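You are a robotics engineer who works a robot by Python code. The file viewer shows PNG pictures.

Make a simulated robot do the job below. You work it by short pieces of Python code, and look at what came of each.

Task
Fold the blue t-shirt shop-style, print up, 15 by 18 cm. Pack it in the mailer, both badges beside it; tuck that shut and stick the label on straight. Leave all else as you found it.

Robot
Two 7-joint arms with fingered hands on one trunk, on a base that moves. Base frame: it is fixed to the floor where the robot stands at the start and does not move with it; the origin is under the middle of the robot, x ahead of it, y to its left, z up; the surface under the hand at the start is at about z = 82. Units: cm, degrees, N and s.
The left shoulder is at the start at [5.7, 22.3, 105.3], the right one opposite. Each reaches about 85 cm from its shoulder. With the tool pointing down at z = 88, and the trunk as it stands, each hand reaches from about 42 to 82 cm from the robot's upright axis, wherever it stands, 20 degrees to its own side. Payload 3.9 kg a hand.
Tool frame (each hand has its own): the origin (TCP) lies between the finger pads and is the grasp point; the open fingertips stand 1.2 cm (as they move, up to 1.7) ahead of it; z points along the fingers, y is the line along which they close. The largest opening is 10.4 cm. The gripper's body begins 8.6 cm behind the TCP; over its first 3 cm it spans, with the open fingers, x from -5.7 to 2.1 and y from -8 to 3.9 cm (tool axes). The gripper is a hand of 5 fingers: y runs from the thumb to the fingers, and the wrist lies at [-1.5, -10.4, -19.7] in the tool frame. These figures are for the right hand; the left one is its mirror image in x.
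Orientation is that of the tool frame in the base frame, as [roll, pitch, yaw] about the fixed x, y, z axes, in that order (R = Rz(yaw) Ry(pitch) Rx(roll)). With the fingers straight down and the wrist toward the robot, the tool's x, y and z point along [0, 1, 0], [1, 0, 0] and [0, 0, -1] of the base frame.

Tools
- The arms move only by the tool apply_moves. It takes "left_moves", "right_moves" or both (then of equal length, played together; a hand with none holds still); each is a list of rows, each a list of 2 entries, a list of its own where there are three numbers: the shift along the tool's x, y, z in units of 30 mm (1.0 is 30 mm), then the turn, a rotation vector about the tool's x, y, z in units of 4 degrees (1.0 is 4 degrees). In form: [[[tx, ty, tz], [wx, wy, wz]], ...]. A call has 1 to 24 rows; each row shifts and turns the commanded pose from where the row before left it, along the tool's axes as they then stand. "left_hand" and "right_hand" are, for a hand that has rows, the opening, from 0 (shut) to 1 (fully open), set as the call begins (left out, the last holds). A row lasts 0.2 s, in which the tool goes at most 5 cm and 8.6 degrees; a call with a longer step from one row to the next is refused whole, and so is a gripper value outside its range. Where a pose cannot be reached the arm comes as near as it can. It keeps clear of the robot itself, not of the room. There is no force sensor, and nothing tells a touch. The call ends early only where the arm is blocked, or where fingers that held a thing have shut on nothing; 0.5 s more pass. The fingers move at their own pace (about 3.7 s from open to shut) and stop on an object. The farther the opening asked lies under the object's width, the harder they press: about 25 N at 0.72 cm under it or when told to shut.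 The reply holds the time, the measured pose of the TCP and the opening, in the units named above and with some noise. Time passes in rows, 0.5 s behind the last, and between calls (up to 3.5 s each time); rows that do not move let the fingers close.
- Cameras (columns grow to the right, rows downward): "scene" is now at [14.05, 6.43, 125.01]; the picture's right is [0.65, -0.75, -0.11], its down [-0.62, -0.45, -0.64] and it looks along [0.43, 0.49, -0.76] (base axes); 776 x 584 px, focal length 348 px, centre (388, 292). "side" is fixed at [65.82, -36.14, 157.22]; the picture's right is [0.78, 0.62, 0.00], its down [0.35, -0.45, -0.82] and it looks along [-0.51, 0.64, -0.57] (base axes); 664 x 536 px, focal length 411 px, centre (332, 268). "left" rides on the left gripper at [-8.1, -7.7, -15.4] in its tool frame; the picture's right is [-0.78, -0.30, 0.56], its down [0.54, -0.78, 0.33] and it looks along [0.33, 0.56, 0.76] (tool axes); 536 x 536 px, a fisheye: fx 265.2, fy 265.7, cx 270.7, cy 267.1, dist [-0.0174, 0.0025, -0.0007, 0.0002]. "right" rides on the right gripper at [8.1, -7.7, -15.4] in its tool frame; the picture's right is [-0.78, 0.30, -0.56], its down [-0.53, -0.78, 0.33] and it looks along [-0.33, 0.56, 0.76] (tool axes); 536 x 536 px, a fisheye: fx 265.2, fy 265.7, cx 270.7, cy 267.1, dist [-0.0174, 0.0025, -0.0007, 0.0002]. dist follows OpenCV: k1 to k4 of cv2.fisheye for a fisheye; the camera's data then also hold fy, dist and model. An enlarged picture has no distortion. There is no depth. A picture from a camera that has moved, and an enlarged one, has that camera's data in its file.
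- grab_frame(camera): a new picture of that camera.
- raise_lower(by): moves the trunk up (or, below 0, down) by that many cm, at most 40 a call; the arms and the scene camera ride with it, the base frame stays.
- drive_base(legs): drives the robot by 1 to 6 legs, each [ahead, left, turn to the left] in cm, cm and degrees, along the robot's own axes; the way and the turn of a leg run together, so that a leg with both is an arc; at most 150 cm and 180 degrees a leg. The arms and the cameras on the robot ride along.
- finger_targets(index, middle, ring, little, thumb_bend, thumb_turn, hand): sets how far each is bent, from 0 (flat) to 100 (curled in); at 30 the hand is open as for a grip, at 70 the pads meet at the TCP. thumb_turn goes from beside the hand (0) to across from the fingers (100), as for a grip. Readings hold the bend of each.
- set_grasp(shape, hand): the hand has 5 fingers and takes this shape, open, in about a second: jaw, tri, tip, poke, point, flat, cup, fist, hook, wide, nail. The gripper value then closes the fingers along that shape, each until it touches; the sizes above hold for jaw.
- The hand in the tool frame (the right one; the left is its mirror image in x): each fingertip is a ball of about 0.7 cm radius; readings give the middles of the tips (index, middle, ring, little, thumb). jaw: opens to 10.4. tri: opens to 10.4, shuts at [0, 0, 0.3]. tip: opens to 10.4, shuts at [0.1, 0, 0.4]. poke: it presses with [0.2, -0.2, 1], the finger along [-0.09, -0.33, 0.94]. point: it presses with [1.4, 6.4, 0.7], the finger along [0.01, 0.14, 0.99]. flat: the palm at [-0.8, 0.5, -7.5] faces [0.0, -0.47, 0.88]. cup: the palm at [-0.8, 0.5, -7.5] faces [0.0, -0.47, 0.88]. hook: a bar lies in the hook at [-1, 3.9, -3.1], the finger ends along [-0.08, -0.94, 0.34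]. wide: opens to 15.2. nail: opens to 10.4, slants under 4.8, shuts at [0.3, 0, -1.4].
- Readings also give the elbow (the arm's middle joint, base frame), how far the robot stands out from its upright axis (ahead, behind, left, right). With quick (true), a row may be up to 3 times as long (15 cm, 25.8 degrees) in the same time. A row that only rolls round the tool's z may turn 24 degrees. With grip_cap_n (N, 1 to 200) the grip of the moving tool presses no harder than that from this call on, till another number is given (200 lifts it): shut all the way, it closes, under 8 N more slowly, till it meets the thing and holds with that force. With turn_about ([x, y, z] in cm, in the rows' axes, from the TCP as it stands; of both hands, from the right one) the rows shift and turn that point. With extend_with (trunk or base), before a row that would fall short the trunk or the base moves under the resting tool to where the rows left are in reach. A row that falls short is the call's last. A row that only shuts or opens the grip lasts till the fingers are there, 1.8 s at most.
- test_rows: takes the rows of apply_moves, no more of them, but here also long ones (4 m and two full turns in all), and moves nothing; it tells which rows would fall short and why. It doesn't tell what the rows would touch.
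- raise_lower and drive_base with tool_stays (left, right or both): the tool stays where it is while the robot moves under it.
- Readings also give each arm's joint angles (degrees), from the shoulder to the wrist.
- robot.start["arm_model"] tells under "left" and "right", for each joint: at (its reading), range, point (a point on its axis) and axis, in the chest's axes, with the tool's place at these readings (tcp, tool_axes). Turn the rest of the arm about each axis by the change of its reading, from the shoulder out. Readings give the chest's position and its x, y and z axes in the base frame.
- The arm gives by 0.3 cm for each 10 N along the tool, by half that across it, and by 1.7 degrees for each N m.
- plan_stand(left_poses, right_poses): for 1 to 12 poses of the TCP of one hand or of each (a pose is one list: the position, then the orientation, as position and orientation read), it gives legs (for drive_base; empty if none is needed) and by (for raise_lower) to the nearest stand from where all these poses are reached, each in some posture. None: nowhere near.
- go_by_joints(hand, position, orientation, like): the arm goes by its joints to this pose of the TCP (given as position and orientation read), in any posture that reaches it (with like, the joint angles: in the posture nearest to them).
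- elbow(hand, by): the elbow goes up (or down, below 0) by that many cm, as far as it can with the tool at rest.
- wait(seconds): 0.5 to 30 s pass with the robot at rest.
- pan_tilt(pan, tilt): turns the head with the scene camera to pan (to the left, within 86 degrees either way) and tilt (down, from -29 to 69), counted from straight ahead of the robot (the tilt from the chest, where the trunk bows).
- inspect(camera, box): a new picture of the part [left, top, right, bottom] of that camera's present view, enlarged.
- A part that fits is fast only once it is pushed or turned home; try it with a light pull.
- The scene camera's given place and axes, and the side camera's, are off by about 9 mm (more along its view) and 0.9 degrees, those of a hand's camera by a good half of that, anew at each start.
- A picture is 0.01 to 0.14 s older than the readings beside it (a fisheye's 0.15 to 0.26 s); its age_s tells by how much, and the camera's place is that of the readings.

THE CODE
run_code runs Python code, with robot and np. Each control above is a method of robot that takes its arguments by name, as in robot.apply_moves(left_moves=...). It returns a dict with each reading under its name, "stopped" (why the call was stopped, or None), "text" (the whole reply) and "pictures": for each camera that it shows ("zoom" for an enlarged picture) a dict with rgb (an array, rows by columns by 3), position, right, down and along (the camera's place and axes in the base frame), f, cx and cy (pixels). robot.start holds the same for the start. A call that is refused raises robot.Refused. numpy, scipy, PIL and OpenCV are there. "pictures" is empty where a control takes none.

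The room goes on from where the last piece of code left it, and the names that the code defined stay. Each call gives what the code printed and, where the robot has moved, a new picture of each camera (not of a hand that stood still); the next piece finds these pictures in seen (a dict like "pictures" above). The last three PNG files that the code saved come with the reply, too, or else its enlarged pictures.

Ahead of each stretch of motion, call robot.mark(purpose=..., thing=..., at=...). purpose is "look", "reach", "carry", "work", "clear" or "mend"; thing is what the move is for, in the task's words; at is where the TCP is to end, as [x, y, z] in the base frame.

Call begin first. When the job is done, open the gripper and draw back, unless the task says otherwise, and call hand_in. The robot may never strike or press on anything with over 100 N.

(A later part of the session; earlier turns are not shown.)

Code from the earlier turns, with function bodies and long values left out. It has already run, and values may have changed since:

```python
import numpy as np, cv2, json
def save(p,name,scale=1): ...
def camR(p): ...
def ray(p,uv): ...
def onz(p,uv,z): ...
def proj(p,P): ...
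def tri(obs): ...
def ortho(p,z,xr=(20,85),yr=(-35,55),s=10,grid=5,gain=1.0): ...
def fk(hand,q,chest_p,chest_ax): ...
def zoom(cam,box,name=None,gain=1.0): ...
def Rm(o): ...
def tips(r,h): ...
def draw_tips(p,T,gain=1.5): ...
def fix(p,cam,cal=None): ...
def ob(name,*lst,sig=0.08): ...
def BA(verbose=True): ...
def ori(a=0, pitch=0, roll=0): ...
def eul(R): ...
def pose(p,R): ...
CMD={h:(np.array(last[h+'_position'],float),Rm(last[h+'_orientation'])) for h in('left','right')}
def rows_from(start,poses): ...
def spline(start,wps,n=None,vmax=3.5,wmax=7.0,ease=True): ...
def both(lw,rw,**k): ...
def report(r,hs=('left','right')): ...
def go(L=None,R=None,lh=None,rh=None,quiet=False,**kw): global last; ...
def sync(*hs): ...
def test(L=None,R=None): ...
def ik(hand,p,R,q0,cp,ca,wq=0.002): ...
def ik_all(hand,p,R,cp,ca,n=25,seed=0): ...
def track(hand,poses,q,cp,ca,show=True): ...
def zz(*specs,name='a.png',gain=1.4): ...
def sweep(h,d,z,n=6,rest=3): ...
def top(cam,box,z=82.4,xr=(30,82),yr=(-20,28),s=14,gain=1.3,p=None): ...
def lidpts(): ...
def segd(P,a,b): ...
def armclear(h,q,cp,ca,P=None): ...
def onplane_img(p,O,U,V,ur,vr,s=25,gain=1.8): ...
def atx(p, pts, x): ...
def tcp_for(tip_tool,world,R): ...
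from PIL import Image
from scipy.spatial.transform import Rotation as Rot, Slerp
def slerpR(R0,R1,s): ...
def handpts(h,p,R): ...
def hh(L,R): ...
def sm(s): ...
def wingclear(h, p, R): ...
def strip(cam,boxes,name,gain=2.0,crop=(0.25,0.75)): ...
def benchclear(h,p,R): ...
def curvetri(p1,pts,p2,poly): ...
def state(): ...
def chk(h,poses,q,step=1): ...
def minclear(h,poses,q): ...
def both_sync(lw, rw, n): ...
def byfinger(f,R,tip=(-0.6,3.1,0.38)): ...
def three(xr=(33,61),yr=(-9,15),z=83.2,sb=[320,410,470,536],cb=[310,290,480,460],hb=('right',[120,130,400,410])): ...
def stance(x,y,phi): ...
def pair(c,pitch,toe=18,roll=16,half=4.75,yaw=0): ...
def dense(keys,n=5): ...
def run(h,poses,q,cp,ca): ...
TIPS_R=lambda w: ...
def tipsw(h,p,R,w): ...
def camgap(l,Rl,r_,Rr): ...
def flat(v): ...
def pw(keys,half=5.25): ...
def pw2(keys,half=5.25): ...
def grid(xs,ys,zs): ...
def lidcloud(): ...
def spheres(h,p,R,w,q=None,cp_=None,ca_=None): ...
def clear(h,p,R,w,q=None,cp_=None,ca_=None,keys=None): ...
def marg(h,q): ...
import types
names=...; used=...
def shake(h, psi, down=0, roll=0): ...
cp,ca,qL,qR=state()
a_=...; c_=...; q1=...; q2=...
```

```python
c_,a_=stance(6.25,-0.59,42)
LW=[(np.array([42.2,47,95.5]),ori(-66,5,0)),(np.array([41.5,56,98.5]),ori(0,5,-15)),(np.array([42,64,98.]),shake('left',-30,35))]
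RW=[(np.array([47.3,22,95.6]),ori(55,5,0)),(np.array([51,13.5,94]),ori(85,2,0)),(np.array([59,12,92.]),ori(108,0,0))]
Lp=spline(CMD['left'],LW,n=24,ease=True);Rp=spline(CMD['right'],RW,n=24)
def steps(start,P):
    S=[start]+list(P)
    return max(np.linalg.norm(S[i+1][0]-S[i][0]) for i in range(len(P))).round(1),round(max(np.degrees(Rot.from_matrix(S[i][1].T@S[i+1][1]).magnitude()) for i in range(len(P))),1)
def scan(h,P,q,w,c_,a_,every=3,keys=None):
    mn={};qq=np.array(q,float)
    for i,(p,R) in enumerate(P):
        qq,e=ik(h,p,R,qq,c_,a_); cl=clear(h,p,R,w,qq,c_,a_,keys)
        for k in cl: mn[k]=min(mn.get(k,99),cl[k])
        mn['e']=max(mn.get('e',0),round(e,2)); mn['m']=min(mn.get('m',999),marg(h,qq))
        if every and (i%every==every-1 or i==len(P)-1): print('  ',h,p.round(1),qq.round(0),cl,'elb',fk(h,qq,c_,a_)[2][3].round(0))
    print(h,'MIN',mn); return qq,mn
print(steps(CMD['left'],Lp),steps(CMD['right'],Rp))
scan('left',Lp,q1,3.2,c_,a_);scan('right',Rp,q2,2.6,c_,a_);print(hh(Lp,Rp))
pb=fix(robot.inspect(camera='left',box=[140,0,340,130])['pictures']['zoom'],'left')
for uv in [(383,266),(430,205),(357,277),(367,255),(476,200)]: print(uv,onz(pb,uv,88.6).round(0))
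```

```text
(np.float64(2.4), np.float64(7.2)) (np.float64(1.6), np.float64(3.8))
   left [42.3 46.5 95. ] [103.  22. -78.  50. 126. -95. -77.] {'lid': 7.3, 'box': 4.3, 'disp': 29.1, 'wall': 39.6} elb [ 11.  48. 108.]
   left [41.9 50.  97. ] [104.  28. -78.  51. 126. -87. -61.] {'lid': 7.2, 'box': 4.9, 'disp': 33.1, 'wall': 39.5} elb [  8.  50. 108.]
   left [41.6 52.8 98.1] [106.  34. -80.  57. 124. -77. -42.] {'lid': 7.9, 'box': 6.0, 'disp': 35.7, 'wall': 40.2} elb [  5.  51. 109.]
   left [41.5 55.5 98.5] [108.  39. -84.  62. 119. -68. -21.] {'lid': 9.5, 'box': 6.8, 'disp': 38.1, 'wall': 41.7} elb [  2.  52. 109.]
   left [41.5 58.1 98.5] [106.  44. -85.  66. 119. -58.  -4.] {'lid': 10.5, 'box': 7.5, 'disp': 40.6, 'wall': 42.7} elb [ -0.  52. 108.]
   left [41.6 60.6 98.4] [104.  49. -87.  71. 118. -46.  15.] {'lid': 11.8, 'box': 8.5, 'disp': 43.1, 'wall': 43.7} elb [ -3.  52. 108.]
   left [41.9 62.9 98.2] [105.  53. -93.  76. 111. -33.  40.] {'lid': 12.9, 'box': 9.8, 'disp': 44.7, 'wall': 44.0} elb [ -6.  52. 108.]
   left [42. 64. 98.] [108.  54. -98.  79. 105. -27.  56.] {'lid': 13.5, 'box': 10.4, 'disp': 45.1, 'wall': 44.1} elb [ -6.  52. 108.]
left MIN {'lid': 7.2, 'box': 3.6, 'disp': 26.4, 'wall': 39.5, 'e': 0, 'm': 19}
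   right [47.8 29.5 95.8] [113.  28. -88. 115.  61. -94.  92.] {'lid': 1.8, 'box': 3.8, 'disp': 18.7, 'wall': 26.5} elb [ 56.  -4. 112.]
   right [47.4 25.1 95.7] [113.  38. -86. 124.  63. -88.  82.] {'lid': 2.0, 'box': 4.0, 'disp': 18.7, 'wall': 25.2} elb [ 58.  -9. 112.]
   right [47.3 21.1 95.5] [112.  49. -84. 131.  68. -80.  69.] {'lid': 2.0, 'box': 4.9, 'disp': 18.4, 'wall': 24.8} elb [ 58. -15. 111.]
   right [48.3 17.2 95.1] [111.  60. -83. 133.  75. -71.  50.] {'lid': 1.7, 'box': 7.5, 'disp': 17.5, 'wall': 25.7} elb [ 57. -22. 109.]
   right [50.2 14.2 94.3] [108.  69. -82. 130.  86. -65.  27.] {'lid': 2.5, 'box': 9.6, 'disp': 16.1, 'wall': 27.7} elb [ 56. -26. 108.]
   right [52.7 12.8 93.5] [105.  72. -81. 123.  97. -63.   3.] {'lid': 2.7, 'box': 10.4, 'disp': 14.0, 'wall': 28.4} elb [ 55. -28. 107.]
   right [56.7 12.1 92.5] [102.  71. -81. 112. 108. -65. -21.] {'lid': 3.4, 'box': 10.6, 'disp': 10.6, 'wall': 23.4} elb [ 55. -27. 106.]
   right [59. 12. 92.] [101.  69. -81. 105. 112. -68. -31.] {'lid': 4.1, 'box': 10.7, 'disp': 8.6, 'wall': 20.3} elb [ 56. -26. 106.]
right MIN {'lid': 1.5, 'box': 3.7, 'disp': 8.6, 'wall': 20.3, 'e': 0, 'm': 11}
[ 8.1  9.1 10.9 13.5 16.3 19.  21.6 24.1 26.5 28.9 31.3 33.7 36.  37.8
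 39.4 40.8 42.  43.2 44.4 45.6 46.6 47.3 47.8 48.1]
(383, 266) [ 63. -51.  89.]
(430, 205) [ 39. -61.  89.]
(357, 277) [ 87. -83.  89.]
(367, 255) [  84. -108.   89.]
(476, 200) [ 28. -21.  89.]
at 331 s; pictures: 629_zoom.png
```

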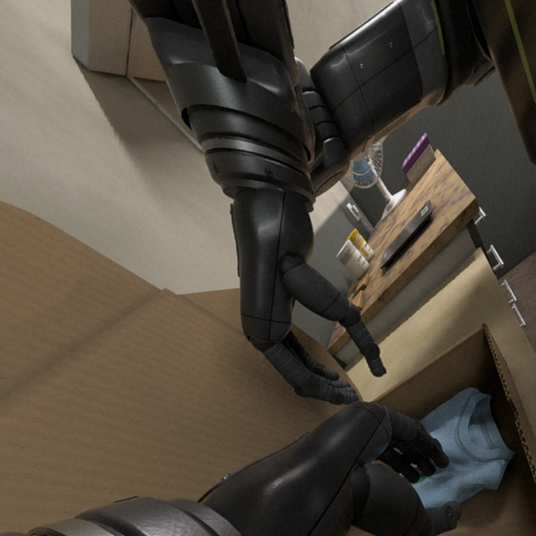

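```python
ps=fix(robot.grab_frame(camera='side')['pictures']['side'],'side')
for uv in [(165,212),(50,150),(290,190),(325,250),(240,160)]: print(uv,[onz(ps,uv,z).round(0).tolist() for z in (75,90,105)])
cp,ca,qL,qR=state()
LW=[(np.array([41.8,45.5,97.5]),ori(-66,5,0))]
RW=[(np.array([46.0,22,95.8]),ori(52,5,0)),(np.array([49.5,12.5,94.5]),ori(82,2,0)),(np.array([59,11.5,92.]),ori(108,0,0))]
Rp=spline(CMD['right'],RW,n=14)
Lp=spline(CMD['left'],LW,n=7); Lp+= [Lp[-1]]*7
print(steps(CMD['left'],Lp),steps(CMD['right'],Rp))
q1,_=scan('left',Lp,qL,3.2,cp,ca,every=0);q2,_=scan('right',Rp,qR,2.6,cp,ca);print(hh(Lp,Rp))
for ph in np.linspace(17.8,42,4):
    c_,a_=stance(6.25,-0.59,ph)
    q2,e2=ik('right',*Rp[-1],q2,c_,a_);print(round(e2,2),q2.round(0),fk('right',q2,c_,a_)[2][3].round(0))
```

```text
(165, 212) [[-90.0, 44.0, 75.0], [-61.0, 29.0, 90.0], [-33.0, 14.0, 105.0]]
(50, 150) [[-214.0, 48.0, 75.0], [-162.0, 32.0, 90.0], [-111.0, 17.0, 105.0]]
(290, 190) [[-63.0, 93.0, 75.0], [-39.0, 70.0, 90.0], [-16.0, 46.0, 105.0]]
(325, 250) [[-16.0, 62.0, 75.0], [-1.0, 44.0, 90.0], [14.0, 26.0, 105.0]]
(240, 160) [[-112.0, 106.0, 75.0], [-79.0, 79.0, 90.0], [-47.0, 53.0, 105.0]]
(np.float64(1.3), np.float64(2.0)) (np.float64(3.0), np.float64(6.5))
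left MIN {'lid': 7.3, 'box': 3.8, 'disp': 26.1, 'wall': 39.6, 'e': 0, 'm': 26}
   right [46.4 25.7 95.8] [112.   7. -85. 104.  62. -80.  75.] {'lid': 3.0, 'box': 4.1, 'disp': 19.7, 'wall': 33.0} elb [ 50. -12. 112.]
   right [46.6 17.8 95.6] [108.  25. -81. 116.  72. -70.  51.] {'lid': 3.2, 'box': 7.3, 'disp': 19.3, 'wall': 31.8} elb [ 51. -22. 110.]
   right [49.5 12.5 94.5] [103.  36. -77. 112.  89. -65.  14.] {'lid': 4.1, 'box': 11.2, 'disp': 17.2, 'wall': 32.8} elb [ 50. -28. 107.]
   right [55.9 11.6 92.8] [ 97.  33. -73.  92. 104. -71. -25.] {'lid': 3.8, 'box': 11.1, 'disp': 11.5, 'wall': 24.4} elb [ 51. -26. 104.]
   right [59.  11.5 92. ] [ 96.  29. -72.  81. 108. -76. -39.] {'lid': 4.6, 'box': 11.1, 'disp': 8.9, 'wall': 20.3} elb [ 51. -24. 104.]
right MIN {'lid': 1.8, 'box': 3.7, 'disp': 8.9, 'wall': 20.3, 'e': 0, 'm': 20}
[ 8.3  9.9 12.3 14.8 17.3 20.  22.5 24.3 25.3 25.9 26.7 27.7 28.5 28.9]
0.0 [ 96.  29. -73.  81. 107. -76. -39.] [ 51. -25. 104.]
0.0 [ 95.  42. -71.  90. 107. -75. -35.] [ 53. -25. 104.]
0.0 [ 93.  55. -70.  98. 108. -73. -32.] [ 55. -26. 104.]
0.0 [ 92.  69. -69. 105. 109. -72. -31.] [ 56. -26. 104.]
at 331 s; pictures: none, as the robot has not moved
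```

```python
robot.mark(purpose='reach',thing='white badge',at=[59,11.5,92])
r=go(L=Lp,R=Rp,rh=0.5)
zl=zoom('left',[170,180,380,400],'zl.png',2.0)
```

```text
t 334.1 stopped: None
  left [41.74 45.44 97.51] err [-0.06 -0.06  0.01] [ 0.2  0.1 -0. ] open 3.21 bend [58.0, 57.0, 58.0, 58.0, 57.0, 100.0] elbow [9.4, 54.9, 106.6] q [102.6, 66.7, -73.7, 84.9, 126.9, -89.2, -59.6]
     tips [[42.07, 43.17, 97.33], [43.71, 43.76, 97.27], [45.22, 44.54, 97.72], [46.65, 45.02, 98.93], [40.73, 47.52, 97.07]]
  right [58.99 11.46 92.03] err [-0.01 -0.04  0.03] [ 0.1 -0.2  0.2] open 5.1 bend [50.0, 50.0, 50.0, 50.0, 50.0, 100.0] elbow [50.8, -24.8, 104.6] q [97.3, 30.0, -74.1, 81.3, 109.0, -75.2, -39.9]
     tips [[57.4, 14.41, 91.62], [59.04, 14.96, 91.65], [60.53, 15.43, 92.02], [61.87, 16.09, 93.25], [60.08, 8.26, 91.76]]
at 334 s; pictures: scene, right, left, side, zl.png
```

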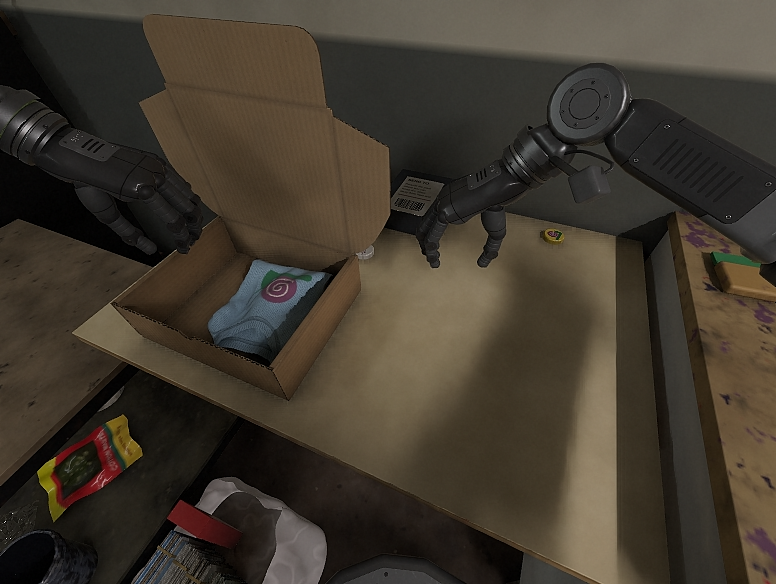

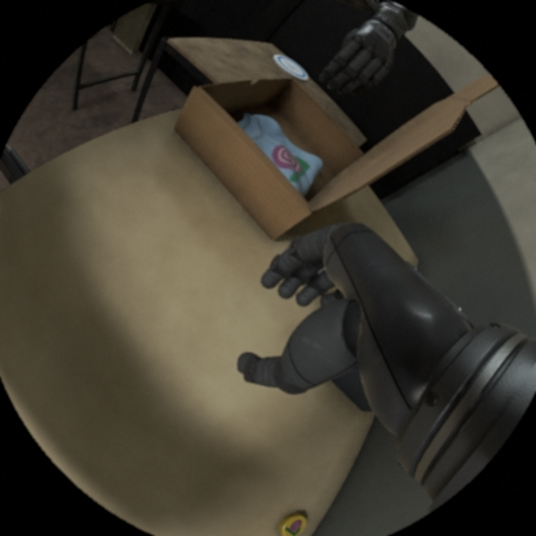

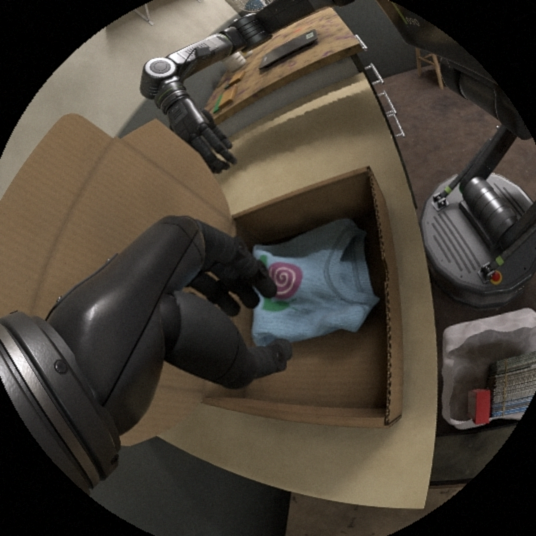

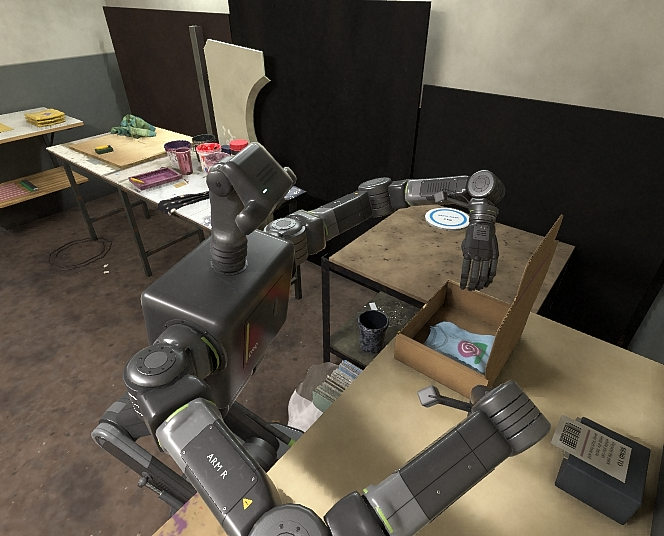

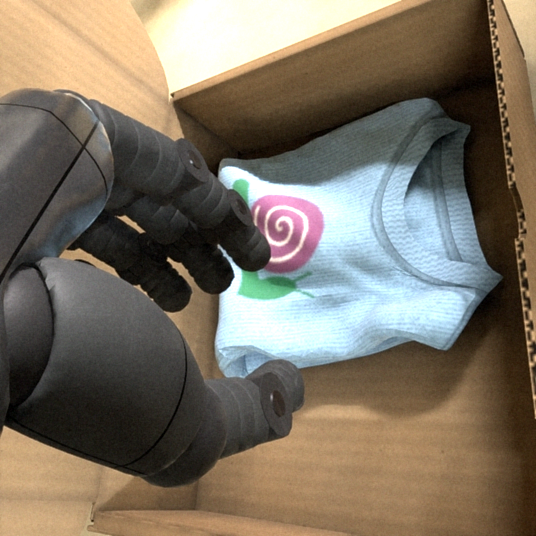

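```python
im=top('right',[225,90,345,215],z=84.6,xr=(33,58),yr=(26,53),s=24,gain=1.6)
Image.fromarray(im).save('t1.png')
im=top('left',[220,190,400,370],z=84.3,xr=(33,58),yr=(26,53),s=24,gain=1.6)
Image.fromarray(im).save('t2.png')
zr=zoom('right',[225,90,345,215],'zr.png',1.6)
print(zr['position'])
```

```text
[ 53.65   1.56 107.45]
at 334 s; pictures: t1.png, t2.png, zr.png
```

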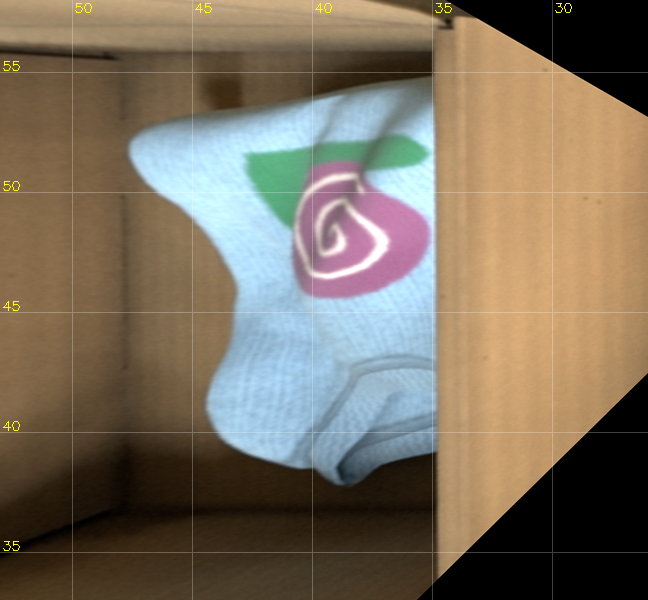

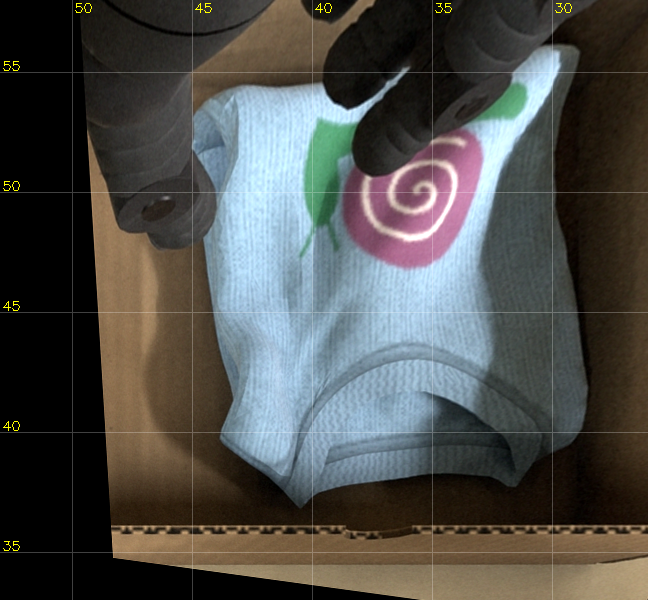

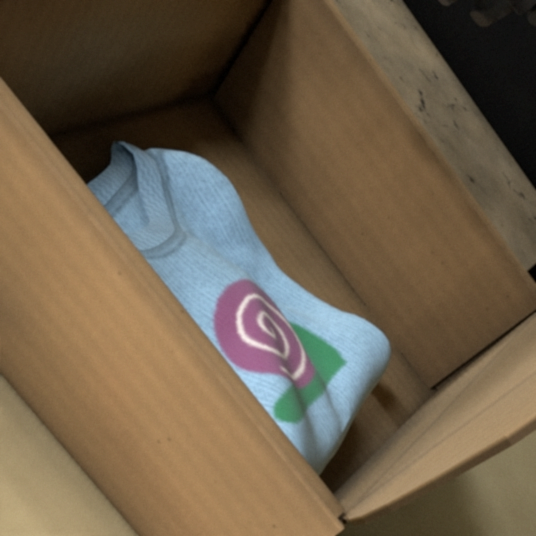

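```python
robot.mark(purpose='reach',thing='white badge',at=[59,11.5,92])
r=robot.drive_base(legs=[[0,0,24]],tool_stays='right'); last=r
print(r['text'])
if not r['stopped']:
    r=robot.set_grasp(shape='nail',hand='right'); last=r
    print(r['text'])
sync('left','right')
print(CMD)
```

```text
clock: 337.8
left_position: [20.32, 55.86, 97.52]
left_orientation: [175.2, 0.0, 47.7]
left_opening: 3.21
left_shape: jaw
left_bend: [58.0, 57.0, 58.0, 58.0, 57.0, 100.0]
left_fingertips: [[-0.62, 2.19, 0.36], [1.12, 2.31, 0.43], [2.81, 2.25, -0.02], [4.31, 2.49, -1.22], [-0.08, -2.34, 0.25]]
left_joint angles: [102.7, 66.6, -73.7, 84.6, 126.9, -89.3, -59.6]
left_elbow: [-13.1, 51.7, 106.5]
right_position: [59.04, 11.2, 92.09]
right_orientation: [179.9, 0.4, -162.0]
right_opening: 5.1
right_shape: jaw
right_bend: [50.0, 50.0, 50.0, 50.0, 50.0, 100.0]
right_fingertips: [[0.59, 3.3, 0.41], [-1.14, 3.31, 0.38], [-2.7, 3.29, 0.02], [-4.19, 3.5, -1.21], [-0.03, -3.38, 0.27]]
right_joint angles: [94.0, 69.1, -70.8, 104.9, 110.3, -71.8, -31.5]
right_elbow: [55.1, -26.6, 104.5]
trunk travel left (down, up): [-17.5, 21.6]
robot x, y, heading: [6.1, -0.23, 41.7]
stands out: [55.0, 42.0, 58.0, 59.0]
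chest position: [7.49, 0.86, 105.72]
chest axes: [[0.7355, 0.6565, -0.1673], [-0.6659, 0.746, -0.0002], [0.1247, 0.1116, 0.9859]]
head pan, tilt: [5.1, 37.9]
clock: 338.7
left_position: [20.33, 55.86, 97.53]
left_orientation: [175.2, 0.0, 47.7]
left_opening: 3.21
left_shape: jaw
left_bend: [58.0, 57.0, 58.0, 58.0, 57.0, 100.0]
left_fingertips: [[-0.62, 2.19, 0.36], [1.12, 2.31, 0.43], [2.81, 2.25, -0.02], [4.31, 2.49, -1.22], [-0.08, -2.34, 0.25]]
left_joint angles: [102.7, 66.6, -73.7, 84.6, 126.9, -89.3, -59.6]
left_elbow: [-13.1, 51.7, 106.5]
right_position: [59.04, 11.2, 92.07]
right_orientation: [179.9, 0.3, -161.9]
right_opening: 9.33
right_shape: nail
right_bend: [32.0, 90.0, 92.0, 93.0, 35.0, 98.0]
right_fingertips: [[0.04, 5.49, 0.35], [-0.89, -0.39, -4.31], [-2.68, -0.8, -5.13], [-3.67, -0.82, -5.59], [0.01, -5.94, 0.1]]
right_joint angles: [94.0, 69.1, -70.8, 104.9, 110.3, -71.8, -31.5]
right_elbow: [55.2, -26.6, 104.5]
trunk travel left (down, up): [-17.5, 21.6]
robot x, y, heading: [6.1, -0.23, 41.7]
stands out: [55.0, 42.0, 58.0, 59.0]
chest position: [7.5, 0.86, 105.72]
chest axes: [[0.7355, 0.6565, -0.1674], [-0.6659, 0.746, -0.0002], [0.1248, 0.1116, 0.9859]]
head pan, tilt: [5.1, 37.9]
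{'left': (array([20.33, 55.86, 97.53]), array([[ 6.73012514e-01,  7.37037105e-01,  6.18907349e-02],
       [ 7.39631095e-01, -6.70652164e-01, -5.63162357e-02],
       [ 3.46944695e-18,  8.36778433e-02, -9.96492859e-01]])), 'right': (array([59.04, 11.2 , 92.07]), array([[-0.9505027 , -0.31068464,  0.00443463],
       [-0.31067217,  0.95051144,  0.00328565],
       [-0.00523596,  0.0017453 , -0.99998477]]))}
at 339 s; pictures: scene, right, left, side
```

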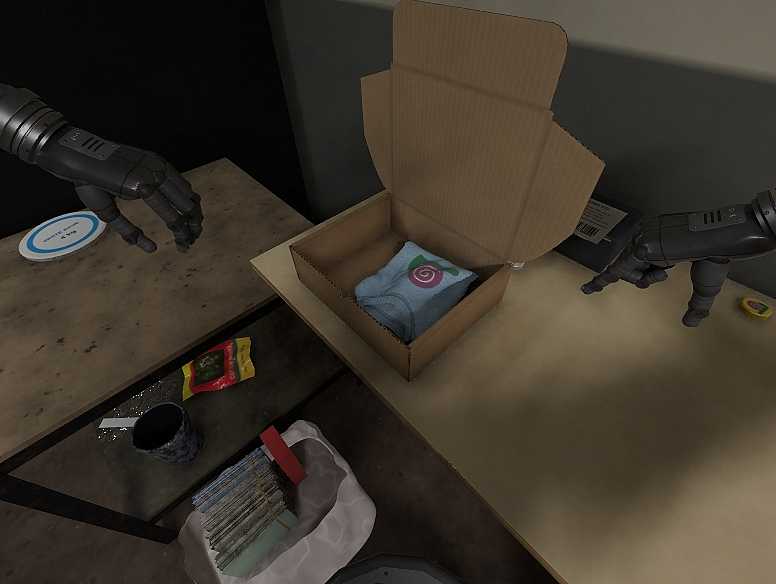

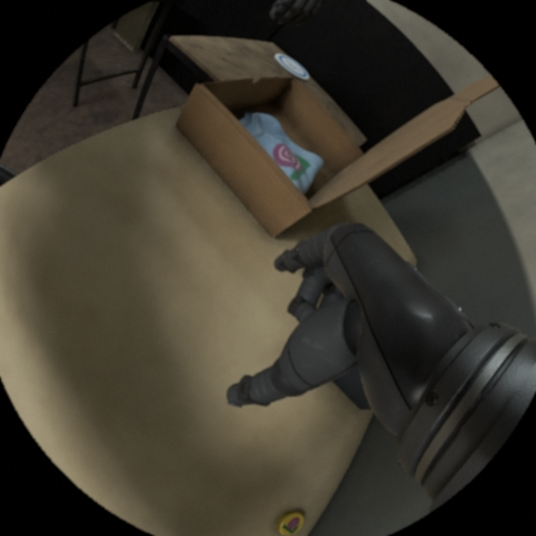

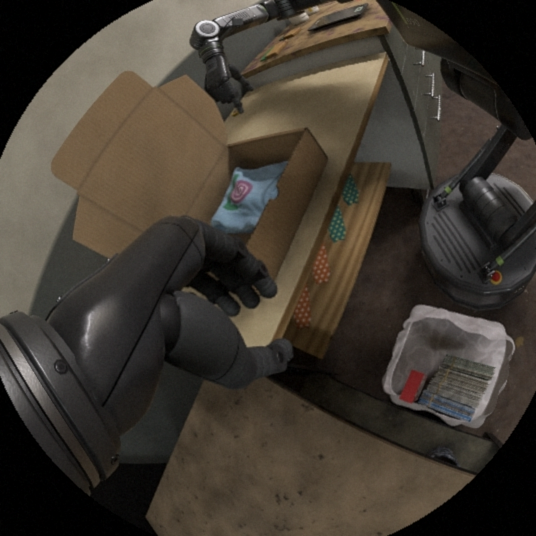

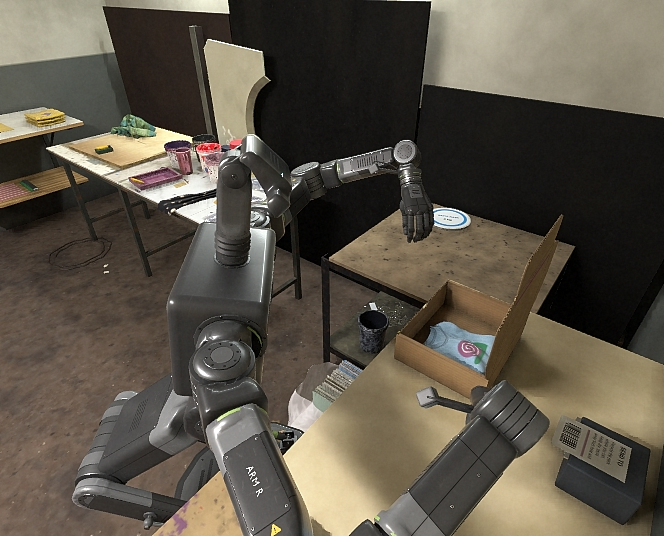

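```python
cp,ca,qL,qR=state()
RW=[(np.array([63.8,19,92.0]),ori(115)),(np.array([65.0,27.5,90.0]),ori(118)),(np.array([65.0,29.8,87.3]),ori(118))]
Rp=spline(CMD['right'],RW,n=11)
print(steps(CMD['right'],Rp))
q2,mn=scan('right',Rp,qR,6,cp,ca,every=2)
assert mn['lid']>2 and mn['disp']>0.5 and mn['e']<0.1
robot.mark(purpose='reach',thing='white badge',at=[65,29.8,87.3])
r=go(R=Rp,rh=0.46)
print(r['right_fingertips'])
zr=zoom('right',[200,250,330,400],'zr.png',1.6)
```

```text
(np.float64(2.4), np.float64(1.7))
   right [60.9 13.4 92.1] [ 95.  63. -71.  98. 110. -74. -35.] {'lid': 3.1, 'box': 9.3, 'disp': 6.5, 'wall': 18.1} elb [ 57. -24. 104.]
   right [63.3 17.4 92. ] [ 95.  55. -72.  85. 111. -77. -42.] {'lid': 3.6, 'box': 7.1, 'disp': 4.6, 'wall': 15.1} elb [ 58. -19. 104.]
   right [64.4 21.7 91.7] [ 96.  46. -72.  75. 110. -78. -46.] {'lid': 4.5, 'box': 5.5, 'disp': 3.7, 'wall': 13.6} elb [ 58. -14. 104.]
   right [65.  26.3 90.5] [ 97.  37. -73.  64. 109. -78. -50.] {'lid': 5.0, 'box': 5.5, 'disp': 2.6, 'wall': 12.8} elb [ 58.  -9. 104.]
   right [65.  29.3 88.1] [ 95.  32. -74.  57. 108. -76. -53.] {'lid': 3.8, 'box': 5.1, 'disp': 2.1, 'wall': 12.7} elb [ 57.  -6. 103.]
   right [65.  29.8 87.3] [ 94.  31. -74.  56. 108. -76. -54.] {'lid': 3.5, 'box': 5.0, 'disp': 2.0, 'wall': 12.7} elb [ 57.  -5. 103.]
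right MIN {'lid': 3.0, 'box': 5.0, 'disp': 2.0, 'wall': 12.7, 'e': 0, 'm': 37}
t 341.8 stopped: None
  right [64.92 29.87 87.38] err [-0.08  0.07  0.08] [ 0.1 -0.2 -0. ] open 4.71 bend [60.0, 93.0, 95.0, 96.0, 39.0, 100.0] elbow [57.0, -5.4, 103.0] q [93.9, 31.2, -73.1, 57.0, 107.4, -75.9, -53.5]
     tips [[63.32, 32.55, 88.83], [65.83, 29.94, 92.04], [67.47, 30.44, 92.89], [68.52, 30.95, 93.62], [66.33, 27.0, 88.74]]
[[0.15, 3.12, -1.45], [-0.85, -0.36, -4.66], [-2.54, -0.69, -5.5], [-3.71, -0.74, -6.23], [0.1, -3.19, -1.36]]
at 342 s; pictures: scene, right, side, zr.png
```

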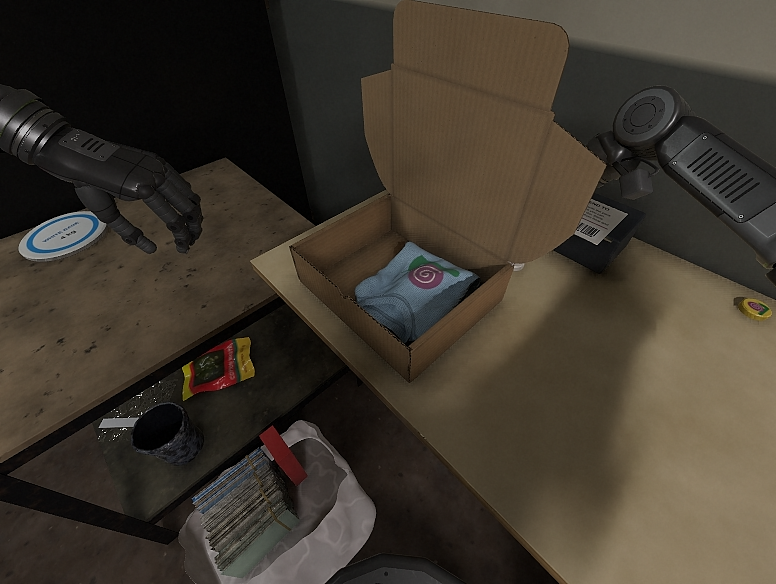

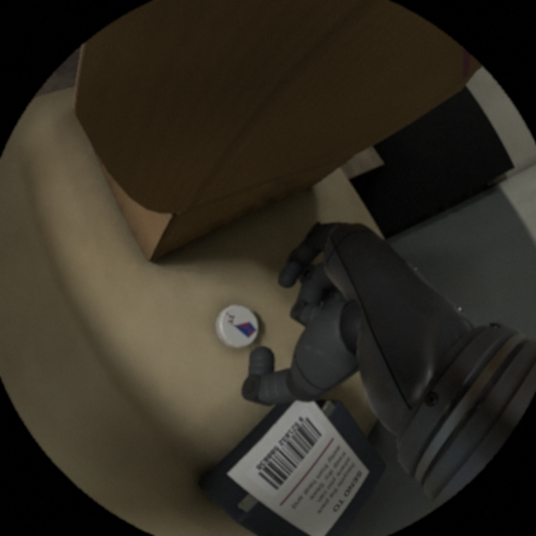

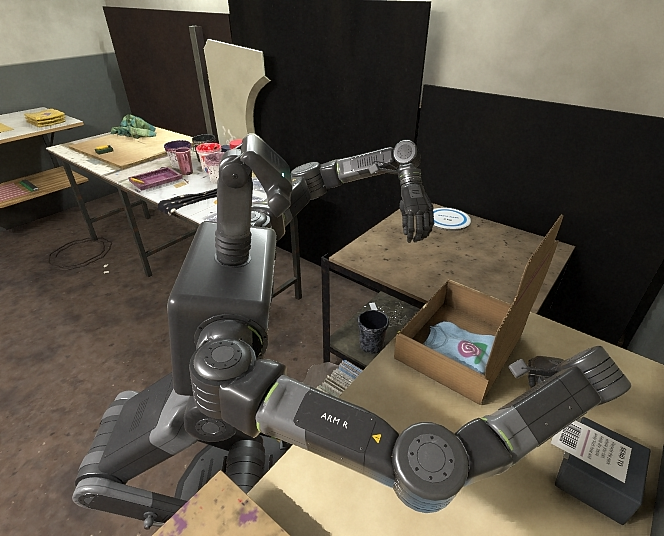

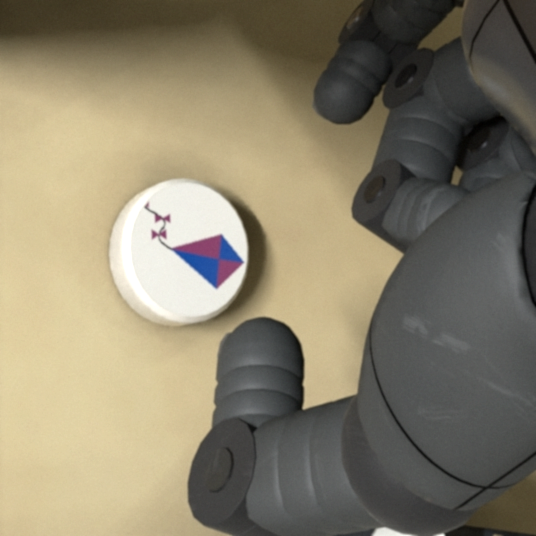

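```python
R_=fix(zr,'right')
# top face outline and bottom rim
topuv=[(182,180),(133,238),(140,285),(200,316),(249,258),(236,208),(150,193),(170,311)]
for z in (82.9,83.1,83.3):
    P=np.array([onz(R_,uv,z)[:2] for uv in topuv]); Am=np.c_[2*P,np.ones(len(P))]; s=np.linalg.lstsq(Am,(P**2).sum(1),rcond=None)[0]
    print(z,s[:2].round(2),round(np.sqrt(s[2]+s[0]**2+s[1]**2),2))
bot=[(109,255),(118,215),(122,296),(150,321),(180,326),(135,196)]
print([onz(R_,uv,82.1)[:2].round(2).tolist() for uv in bot])
zlab=zoom('right',[190,380,390,535],'zlab.png',1.6)
Image.fromarray(top('right',[190,380,390,535],z=89.7,xr=(66,84),yr=(16,34),s=32,gain=1.6)).save('t1.png')
```

```text
82.9 [64.91 30.27] 1.79
83.1 [64.87 30.16] 1.77
83.3 [64.83 30.05] 1.76
[[63.82, 28.56], [63.13, 29.38], [64.87, 28.23], [65.85, 28.48], [66.49, 29.09], [62.99, 30.1]]
at 342 s; pictures: zlab.png, t1.png
```

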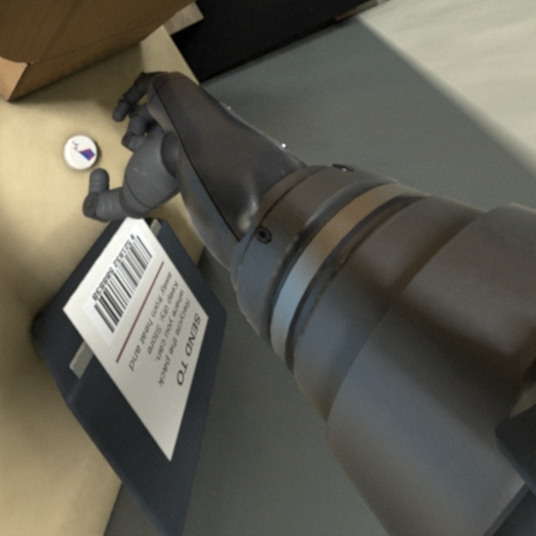

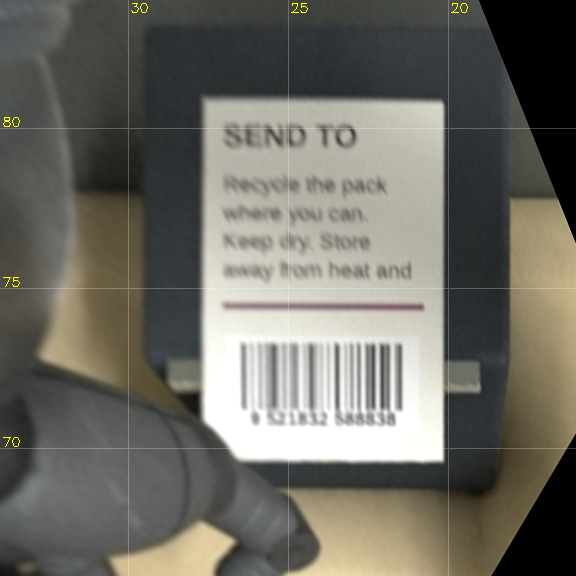

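```python
Rg=ori(113); pg=np.array([64.87,30.15,81.5])-Rg@np.array([0.12,-0.03,0])
Rp=spline(CMD['right'],[(pg+[0,0,2.8],Rg),(pg,Rg)],n=7)
robot.mark(purpose='reach',thing='white badge',at=pg.round(1).tolist())
r=go(R=Rp)
assert not r['stopped']
r=go(R=[Rp[-1]],rh=0,grip_cap_n=5)
print(r['right_fingertips'])
zr=zoom('right',[200,230,340,400],'zr.png',1.6)
```

```text
t 343.7 stopped: None
  right [64.98 30.22 81.51] err [ 0.01 -0.    0.01] [-0.2 -0.1 -0.2] open 4.71 bend [60.0, 93.0, 95.0, 96.0, 39.0, 100.0] elbow [56.9, -6.2, 100.39] q [89.4, 32.3, -76.1, 59.6, 105.6, -67.3, -50.1]
     tips [[63.63, 33.04, 82.95], [65.9, 30.23, 86.17], [67.58, 30.59, 87.01], [68.68, 31.0, 87.74], [66.12, 27.24, 82.88]]
t 345.0 stopped: None
  right [64.99 30.26 81.51] err [0.02 0.04 0.01] [-0.2 -0.2 -0.2] open 3.3 bend [70.0, 96.0, 98.0, 99.0, 48.0, 100.0] elbow [56.9, -6.2, 100.39] q [89.4, 32.2, -76.1, 59.5, 105.6, -67.3, -50.1]
     tips [[63.92, 32.34, 82.86], [65.97, 30.25, 86.73], [67.56, 30.59, 87.57], [68.62, 30.97, 88.07], [65.76, 27.89, 83.01]]
[[0.18, 2.33, -1.36], [-0.91, -0.42, -5.22], [-2.51, -0.72, -6.05], [-3.63, -0.79, -6.55], [0.21, -2.49, -1.49]]
at 345 s; pictures: scene, right, side, zr.png
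```

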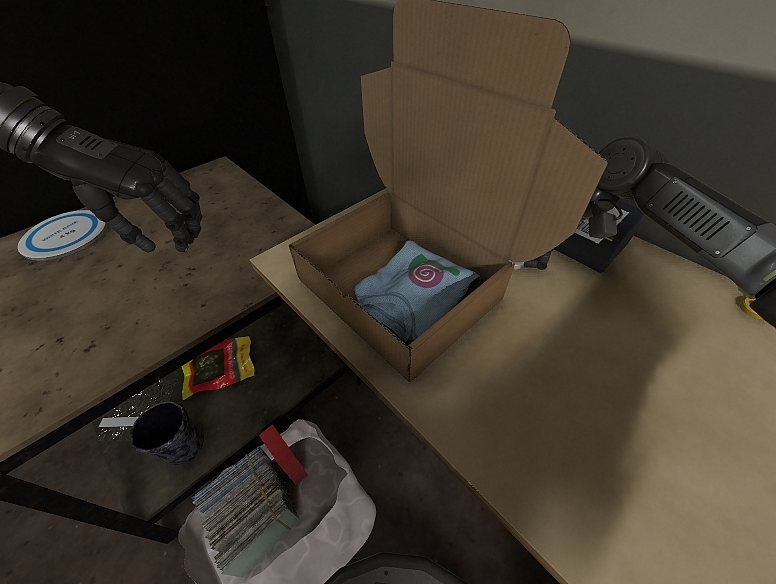

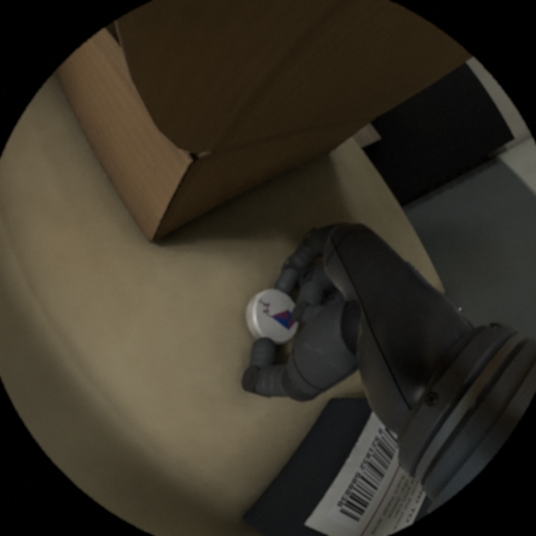

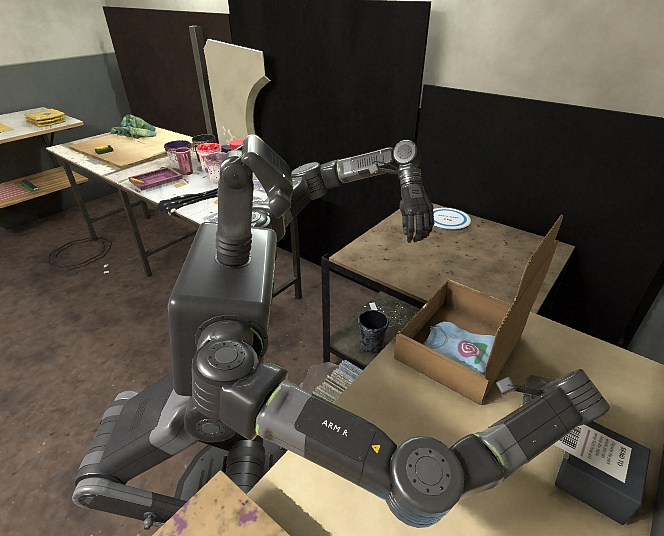

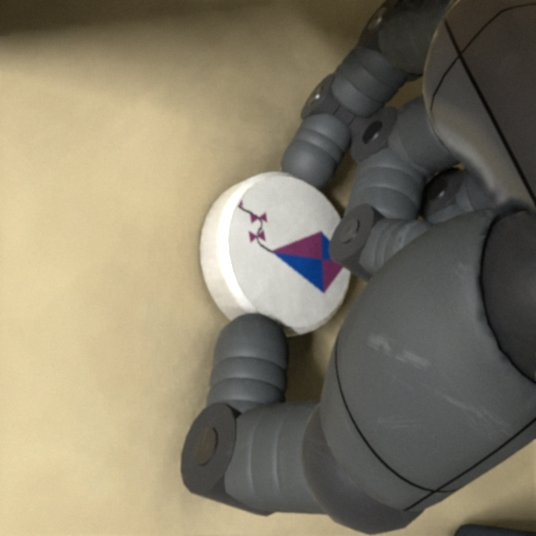

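```python
R_=fix(zr,'right'); p0,Rg=CMD['right']
def ontool(P_,uv,x,p,R):
    o=np.array(P_['position'],float); d=onz(P_,uv,80.)-o
    o_=(o-p)@R; d_=d@R; t=(x-o_[0])/d_[0]; return (o_+t*d_).round(1)
for nm,uv,x in [('thIP',(205,448),1.1),('thIPout',(183,460),0.8),('thIPout2',(192,492),0.5),('ixDIP',(318,97),.9),('ixPIP',(378,18),1.0),('mDIP',(350,230),-0.2),('mPIP',(373,132),-0.2),('ixtip',(312,160),0.2),('thtip',(252,345),0.2)]:
    print(nm,ontool(R_,uv,x,p0,Rg))
topuv=[(272,172),(231,240),(240,295),(262,322),(300,333),(340,305),(335,205),(243,190)]
for z in (83.1,83.4):
    P=np.array([onz(R_,uv,z)[:2] for uv in topuv]); Am=np.c_[2*P,np.ones(len(P))]; s=np.linalg.lstsq(Am,(P**2).sum(1),rcond=None)[0]
    print(z,s[:2].round(2),round(np.sqrt(s[2]+s[0]**2+s[1]**2),2),np.linalg.norm(P-s[:2],axis=1).round(2))
```

```text
thIP [ 1.1 -4.9 -2.5]
thIPout [ 0.8 -5.1 -1.2]
thIPout2 [ 0.5 -5.6 -1.4]
ixDIP [ 0.9  3.8 -2. ]
ixPIP [ 1.   5.4 -3.9]
mDIP [-0.2  0.2 -3.3]
mPIP [-0.2  2.9 -3.2]
ixtip [ 0.2  2.4 -1.5]
thtip [ 0.2 -2.4 -1.4]
83.1 [64.96 30.16] 1.84 [1.9  1.71 1.86 1.91 1.88 1.78 1.84 1.86]
83.4 [64.86 29.95] 1.81 [1.86 1.67 1.82 1.87 1.84 1.74 1.8  1.82]
at 345 s; pictures: none, as the robot has not moved
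```

```python
SHAPE={'left':'jaw','right':'nail'}
_sph_jaw=spheres
def spheres(h,p,R,w,q=None,cp_=None,ca_=None):
    if SHAPE[h]!='nail': return _sph_jaw(h,p,R,w,q,cp_,ca_)
    C,r=_sph_jaw(h,p,R,w,q,cp_,ca_); m=1 if h=='right' else -1; d=(w-3.3)/2
    S=[((-1.7*m,-2.0,-10.8),3.7),((0.2*m,2.35+d,-1.4),.7),((0.2*m,3.8+d,-2),.8),((0.3*m,5.4+d*.6,-3.9),.9),((0.4*m,4.3+d*.3,-5.6),1.0),((0.6*m,3,-7.3),1.3)]
    for k,x in enumerate((-1.1,-2.7,-4.4)): S+=[((x*m,2.9,-3.2-.5*k),.9),((x*m,0.2,-3.3-.6*k),.85),((x*m,3,-7.3-.2*k),1.3)]
    S+=[((0.2*m,-2.45-d,-1.4),.8),((0.2*m,-4.9-d*.7,-2.3),1.1),((0,-4.5,-6),1.8),((-0.3*m,-4,-8.3),2.3)]
    keep=list(range(6))+list(range(31,len(C)))
    return np.vstack([C[keep],[p+R@np.array(t) for t,_ in S]]),np.concatenate([r[keep],[x for _,x in S]])
cp,ca,qL,qR=state()
p0,Rg=CMD['right']
lift=[(p0+[0,0,0.8*k],Rg) for k in (0.5,1.5,2.5,3.7)]
R1=ori(22); pl1=np.array([48.4,47.8,81.85])-R1@np.array([0.2,0,0])
RW=[(np.array([64.8,27.5,88.5]),ori(114)),(np.array([63.8,18,91.0]),ori(113)),(np.array([58.3,10.8,93.0]),ori(104)),(np.array([49,12,94.0]),ori(76)),(np.array([45,24,94.0]),ori(50)),(np.array([45.3,38,93.5]),ori(30)),(np.array([47.8,46.8,90.5]),ori(23)),(pl1+[0,0,4],R1)]
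carry=spline(lift[-1],RW,n=32)
print(steps(lift[-1],carry))
q2,mn=scan('right',lift+carry+[(pl1+[0,0,2],R1),(pl1,R1)],qR,3.6,cp,ca,every=3)
print(hh([CMD['left']]*len(carry),carry).min())
robot.mark(purpose='carry',thing='white badge',at=pl1.round(1).tolist())
r=go(R=lift)
zr=zoom('right',[200,230,340,400],'zr.png',1.6)
```

```text
(np.float64(3.5), np.float64(5.8))
   right [65.  30.2 83.5] [ 91.  32. -76.  60. 106. -69. -49.] {'lid': 2.3, 'box': 5.5, 'disp': 1.5, 'wall': 13.5} elb [ 57.  -6. 101.]
   right [64.9 29.4 86.2] [ 94.  34. -75.  62. 107. -71. -48.] {'lid': 2.7, 'box': 5.4, 'disp': 2.4, 'wall': 13.5} elb [ 58.  -7. 102.]
   right [64.6 25.  89.5] [ 95.  42. -74.  71. 108. -74. -45.] {'lid': 5.0, 'box': 5.6, 'disp': 3.0, 'wall': 13.7} elb [ 58. -11. 104.]
   right [63.3 16.3 91.4] [ 95.  57. -72.  88. 110. -75. -39.] {'lid': 3.9, 'box': 7.5, 'disp': 6.1, 'wall': 15.5} elb [ 58. -20. 104.]
   right [57.5 10.8 93.1] [ 96.  71. -71. 111. 107. -70. -20.] {'lid': 3.7, 'box': 11.2, 'disp': 12.0, 'wall': 22.8} elb [ 55. -28. 105.]
   right [51.3 11.4 93.9] [100.  72. -71. 129.  92. -69.  16.] {'lid': 5.1, 'box': 11.0, 'disp': 16.6, 'wall': 29.0} elb [ 55. -28. 106.]
   right [47.1 14.7 94. ] [104.  61. -73. 136.  77. -79.  52.] {'lid': 5.0, 'box': 8.8, 'disp': 19.3, 'wall': 25.7} elb [ 57. -22. 107.]
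   right [45.  24.3 94. ] [106.  36. -79. 124.  66. -92.  78.] {'lid': 4.6, 'box': 3.9, 'disp': 20.6, 'wall': 25.0} elb [ 58.  -8. 109.]
   right [45.1 33.  93.8] [107.  19. -83. 105.  62. -97.  87.] {'lid': 4.7, 'box': 4.8, 'disp': 21.0, 'wall': 27.9} elb [ 55.   1. 109.]
   right [46.  42.  92.9] [107.   4. -86.  79.  59. -95.  87.] {'lid': 4.2, 'box': 6.6, 'disp': 23.1, 'wall': 32.9} elb [ 50.   8. 109.]
   right [48.  47.2 89.5] [104.  -6. -88.  59.  56. -89.  84.] {'lid': 2.3, 'box': 2.5, 'disp': 23.8, 'wall': 34.6} elb [ 46.  12. 107.]
   right [48.5 47.6 85.9] [101.  -7. -90.  57.  54. -86.  85.] {'lid': 1.9, 'box': 1.3, 'disp': 23.4, 'wall': 34.1} elb [ 46.  13. 105.]
   right [48.5 47.6 81.8] [ 97.  -7. -93.  57.  52. -83.  87.] {'lid': 2.0, 'box': 1.3, 'disp': 23.1, 'wall': 34.1} elb [ 46.  13. 103.]
right MIN {'lid': 1.9, 'box': 1.3, 'disp': 0.7, 'wall': 13.5, 'e': 0, 'm': 8}
10.5
t 346.2 stopped: None
  right [64.94 30.28 84.5 ] err [-0.03  0.06  0.04] [-0.2 -0.2 -0.2] open 3.24 bend [70.0, 100.0, 100.0, 100.0, 49.0, 100.0] elbow [57.1, -6.1, 101.7] q [91.9, 32.4, -75.1, 60.1, 105.5, -70.0, -48.2]
     tips [[63.87, 32.36, 85.78], [65.88, 30.38, 90.17], [67.41, 30.83, 90.93], [68.63, 31.23, 91.42], [65.71, 27.91, 86.0]]
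at 346 s; pictures: scene, right, side, zr.png
```

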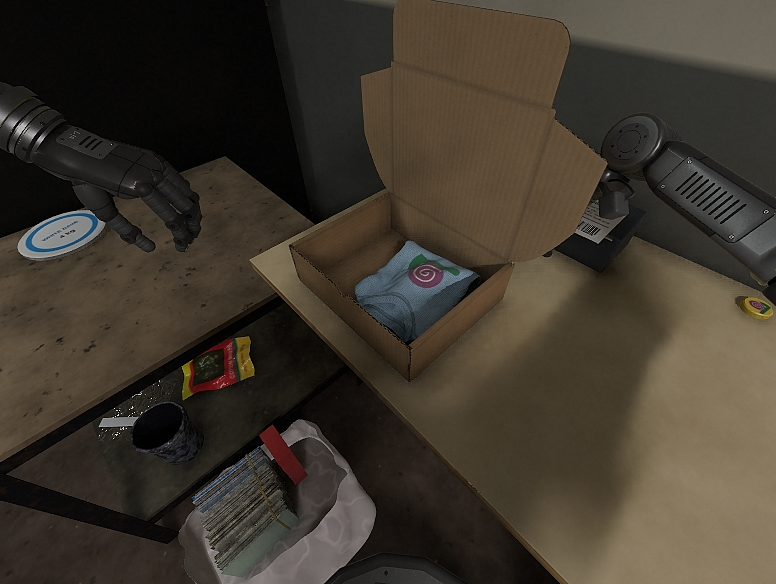

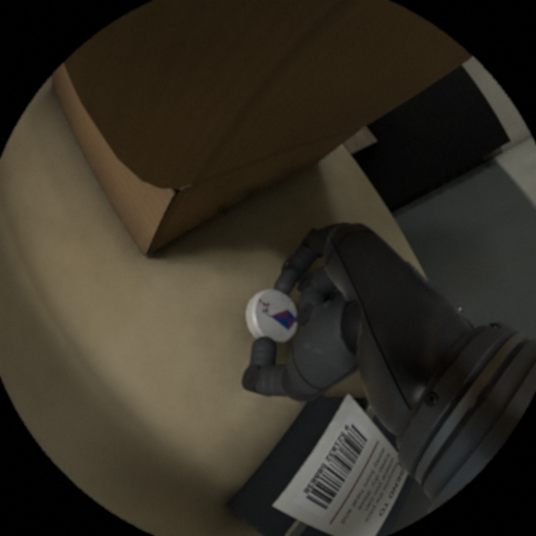

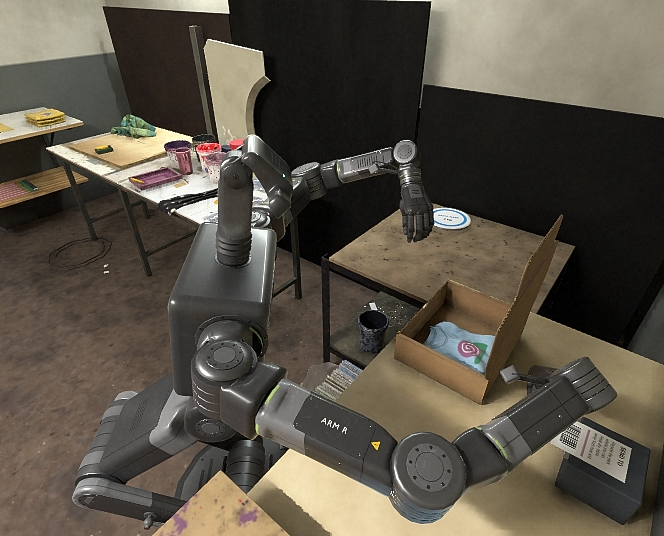

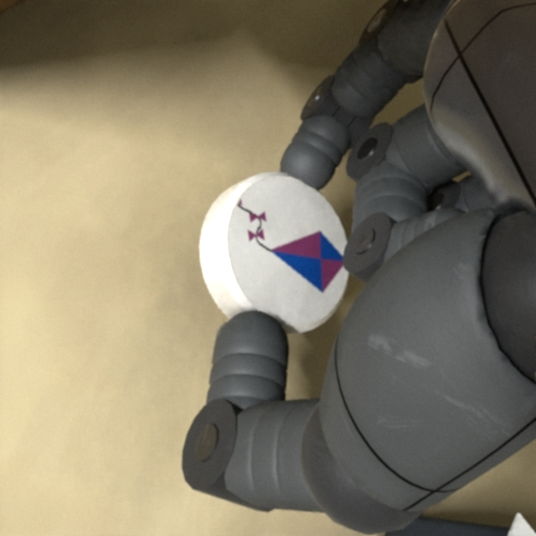

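```python
cp,ca,qL,qR=state()
RW=[(np.array([64.8,27.0,88.8]),ori(114)),(np.array([63.8,18,91.5]),ori(113)),(np.array([58.5,11.3,94.0]),ori(104)),(np.array([50,13,95.5]),ori(77)),(np.array([46,24,95.5]),ori(51)),(np.array([45.8,38,94.0]),ori(30)),(np.array([47.8,46.8,90.5]),ori(23)),(pl1+[0,0,4],R1)]
carry=spline(CMD['right'],RW,n=26)
print(steps(CMD['right'],carry))
q2,mn=scan('right',carry,qR,3.4,cp,ca,every=0)
carry=spline(CMD['right'],RW,n=24); print(steps(CMD['right'],carry))
t=robot.test_rows(right_moves=rows_from(CMD['right'],carry)); print(t['text'])
assert mn['lid']>1.5 and mn['box']>1 and 'every row' in t['text'] and steps(CMD['right'],carry)[0]<5
r=go(R=carry)
Image.fromarray(top('right',[120,150,400,430],z=82.6,xr=(33,58),yr=(36,55),s=28,gain=2)).save('t1.png')
```

```text
(np.float64(4.0), np.float64(7.1))
right MIN {'lid': 1.9, 'box': 1.3, 'disp': 1.9, 'wall': 13.5, 'e': 0, 'm': 12}
(np.float64(4.5), np.float64(7.7))
every row is in reach
right fingertips at the last pose, as now bent (base frame): [[50.5, 48.7, 87.2], [48.5, 46.7, 91.6], [48.9, 45.2, 92.3], [49.3, 44.0, 92.8], [46.1, 46.9, 87.4]]
t 351.4 stopped: None
  right [48.51 47.72 85.82] err [ 0.04  0.11 -0.03] [ 0.  -0.3  0.1] open 3.24 bend [70.0, 100.0, 100.0, 100.0, 49.0, 100.0] elbow [45.6, 12.4, 105.7] q [100.6, -6.3, -90.6, 57.9, 54.0, -86.1, 85.1]
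     tips [[50.59, 48.76, 87.12], [48.55, 46.75, 91.49], [48.97, 45.22, 92.24], [49.35, 43.99, 92.73], [46.12, 46.98, 87.3]]
at 351 s; pictures: scene, right, side, t1.png
```

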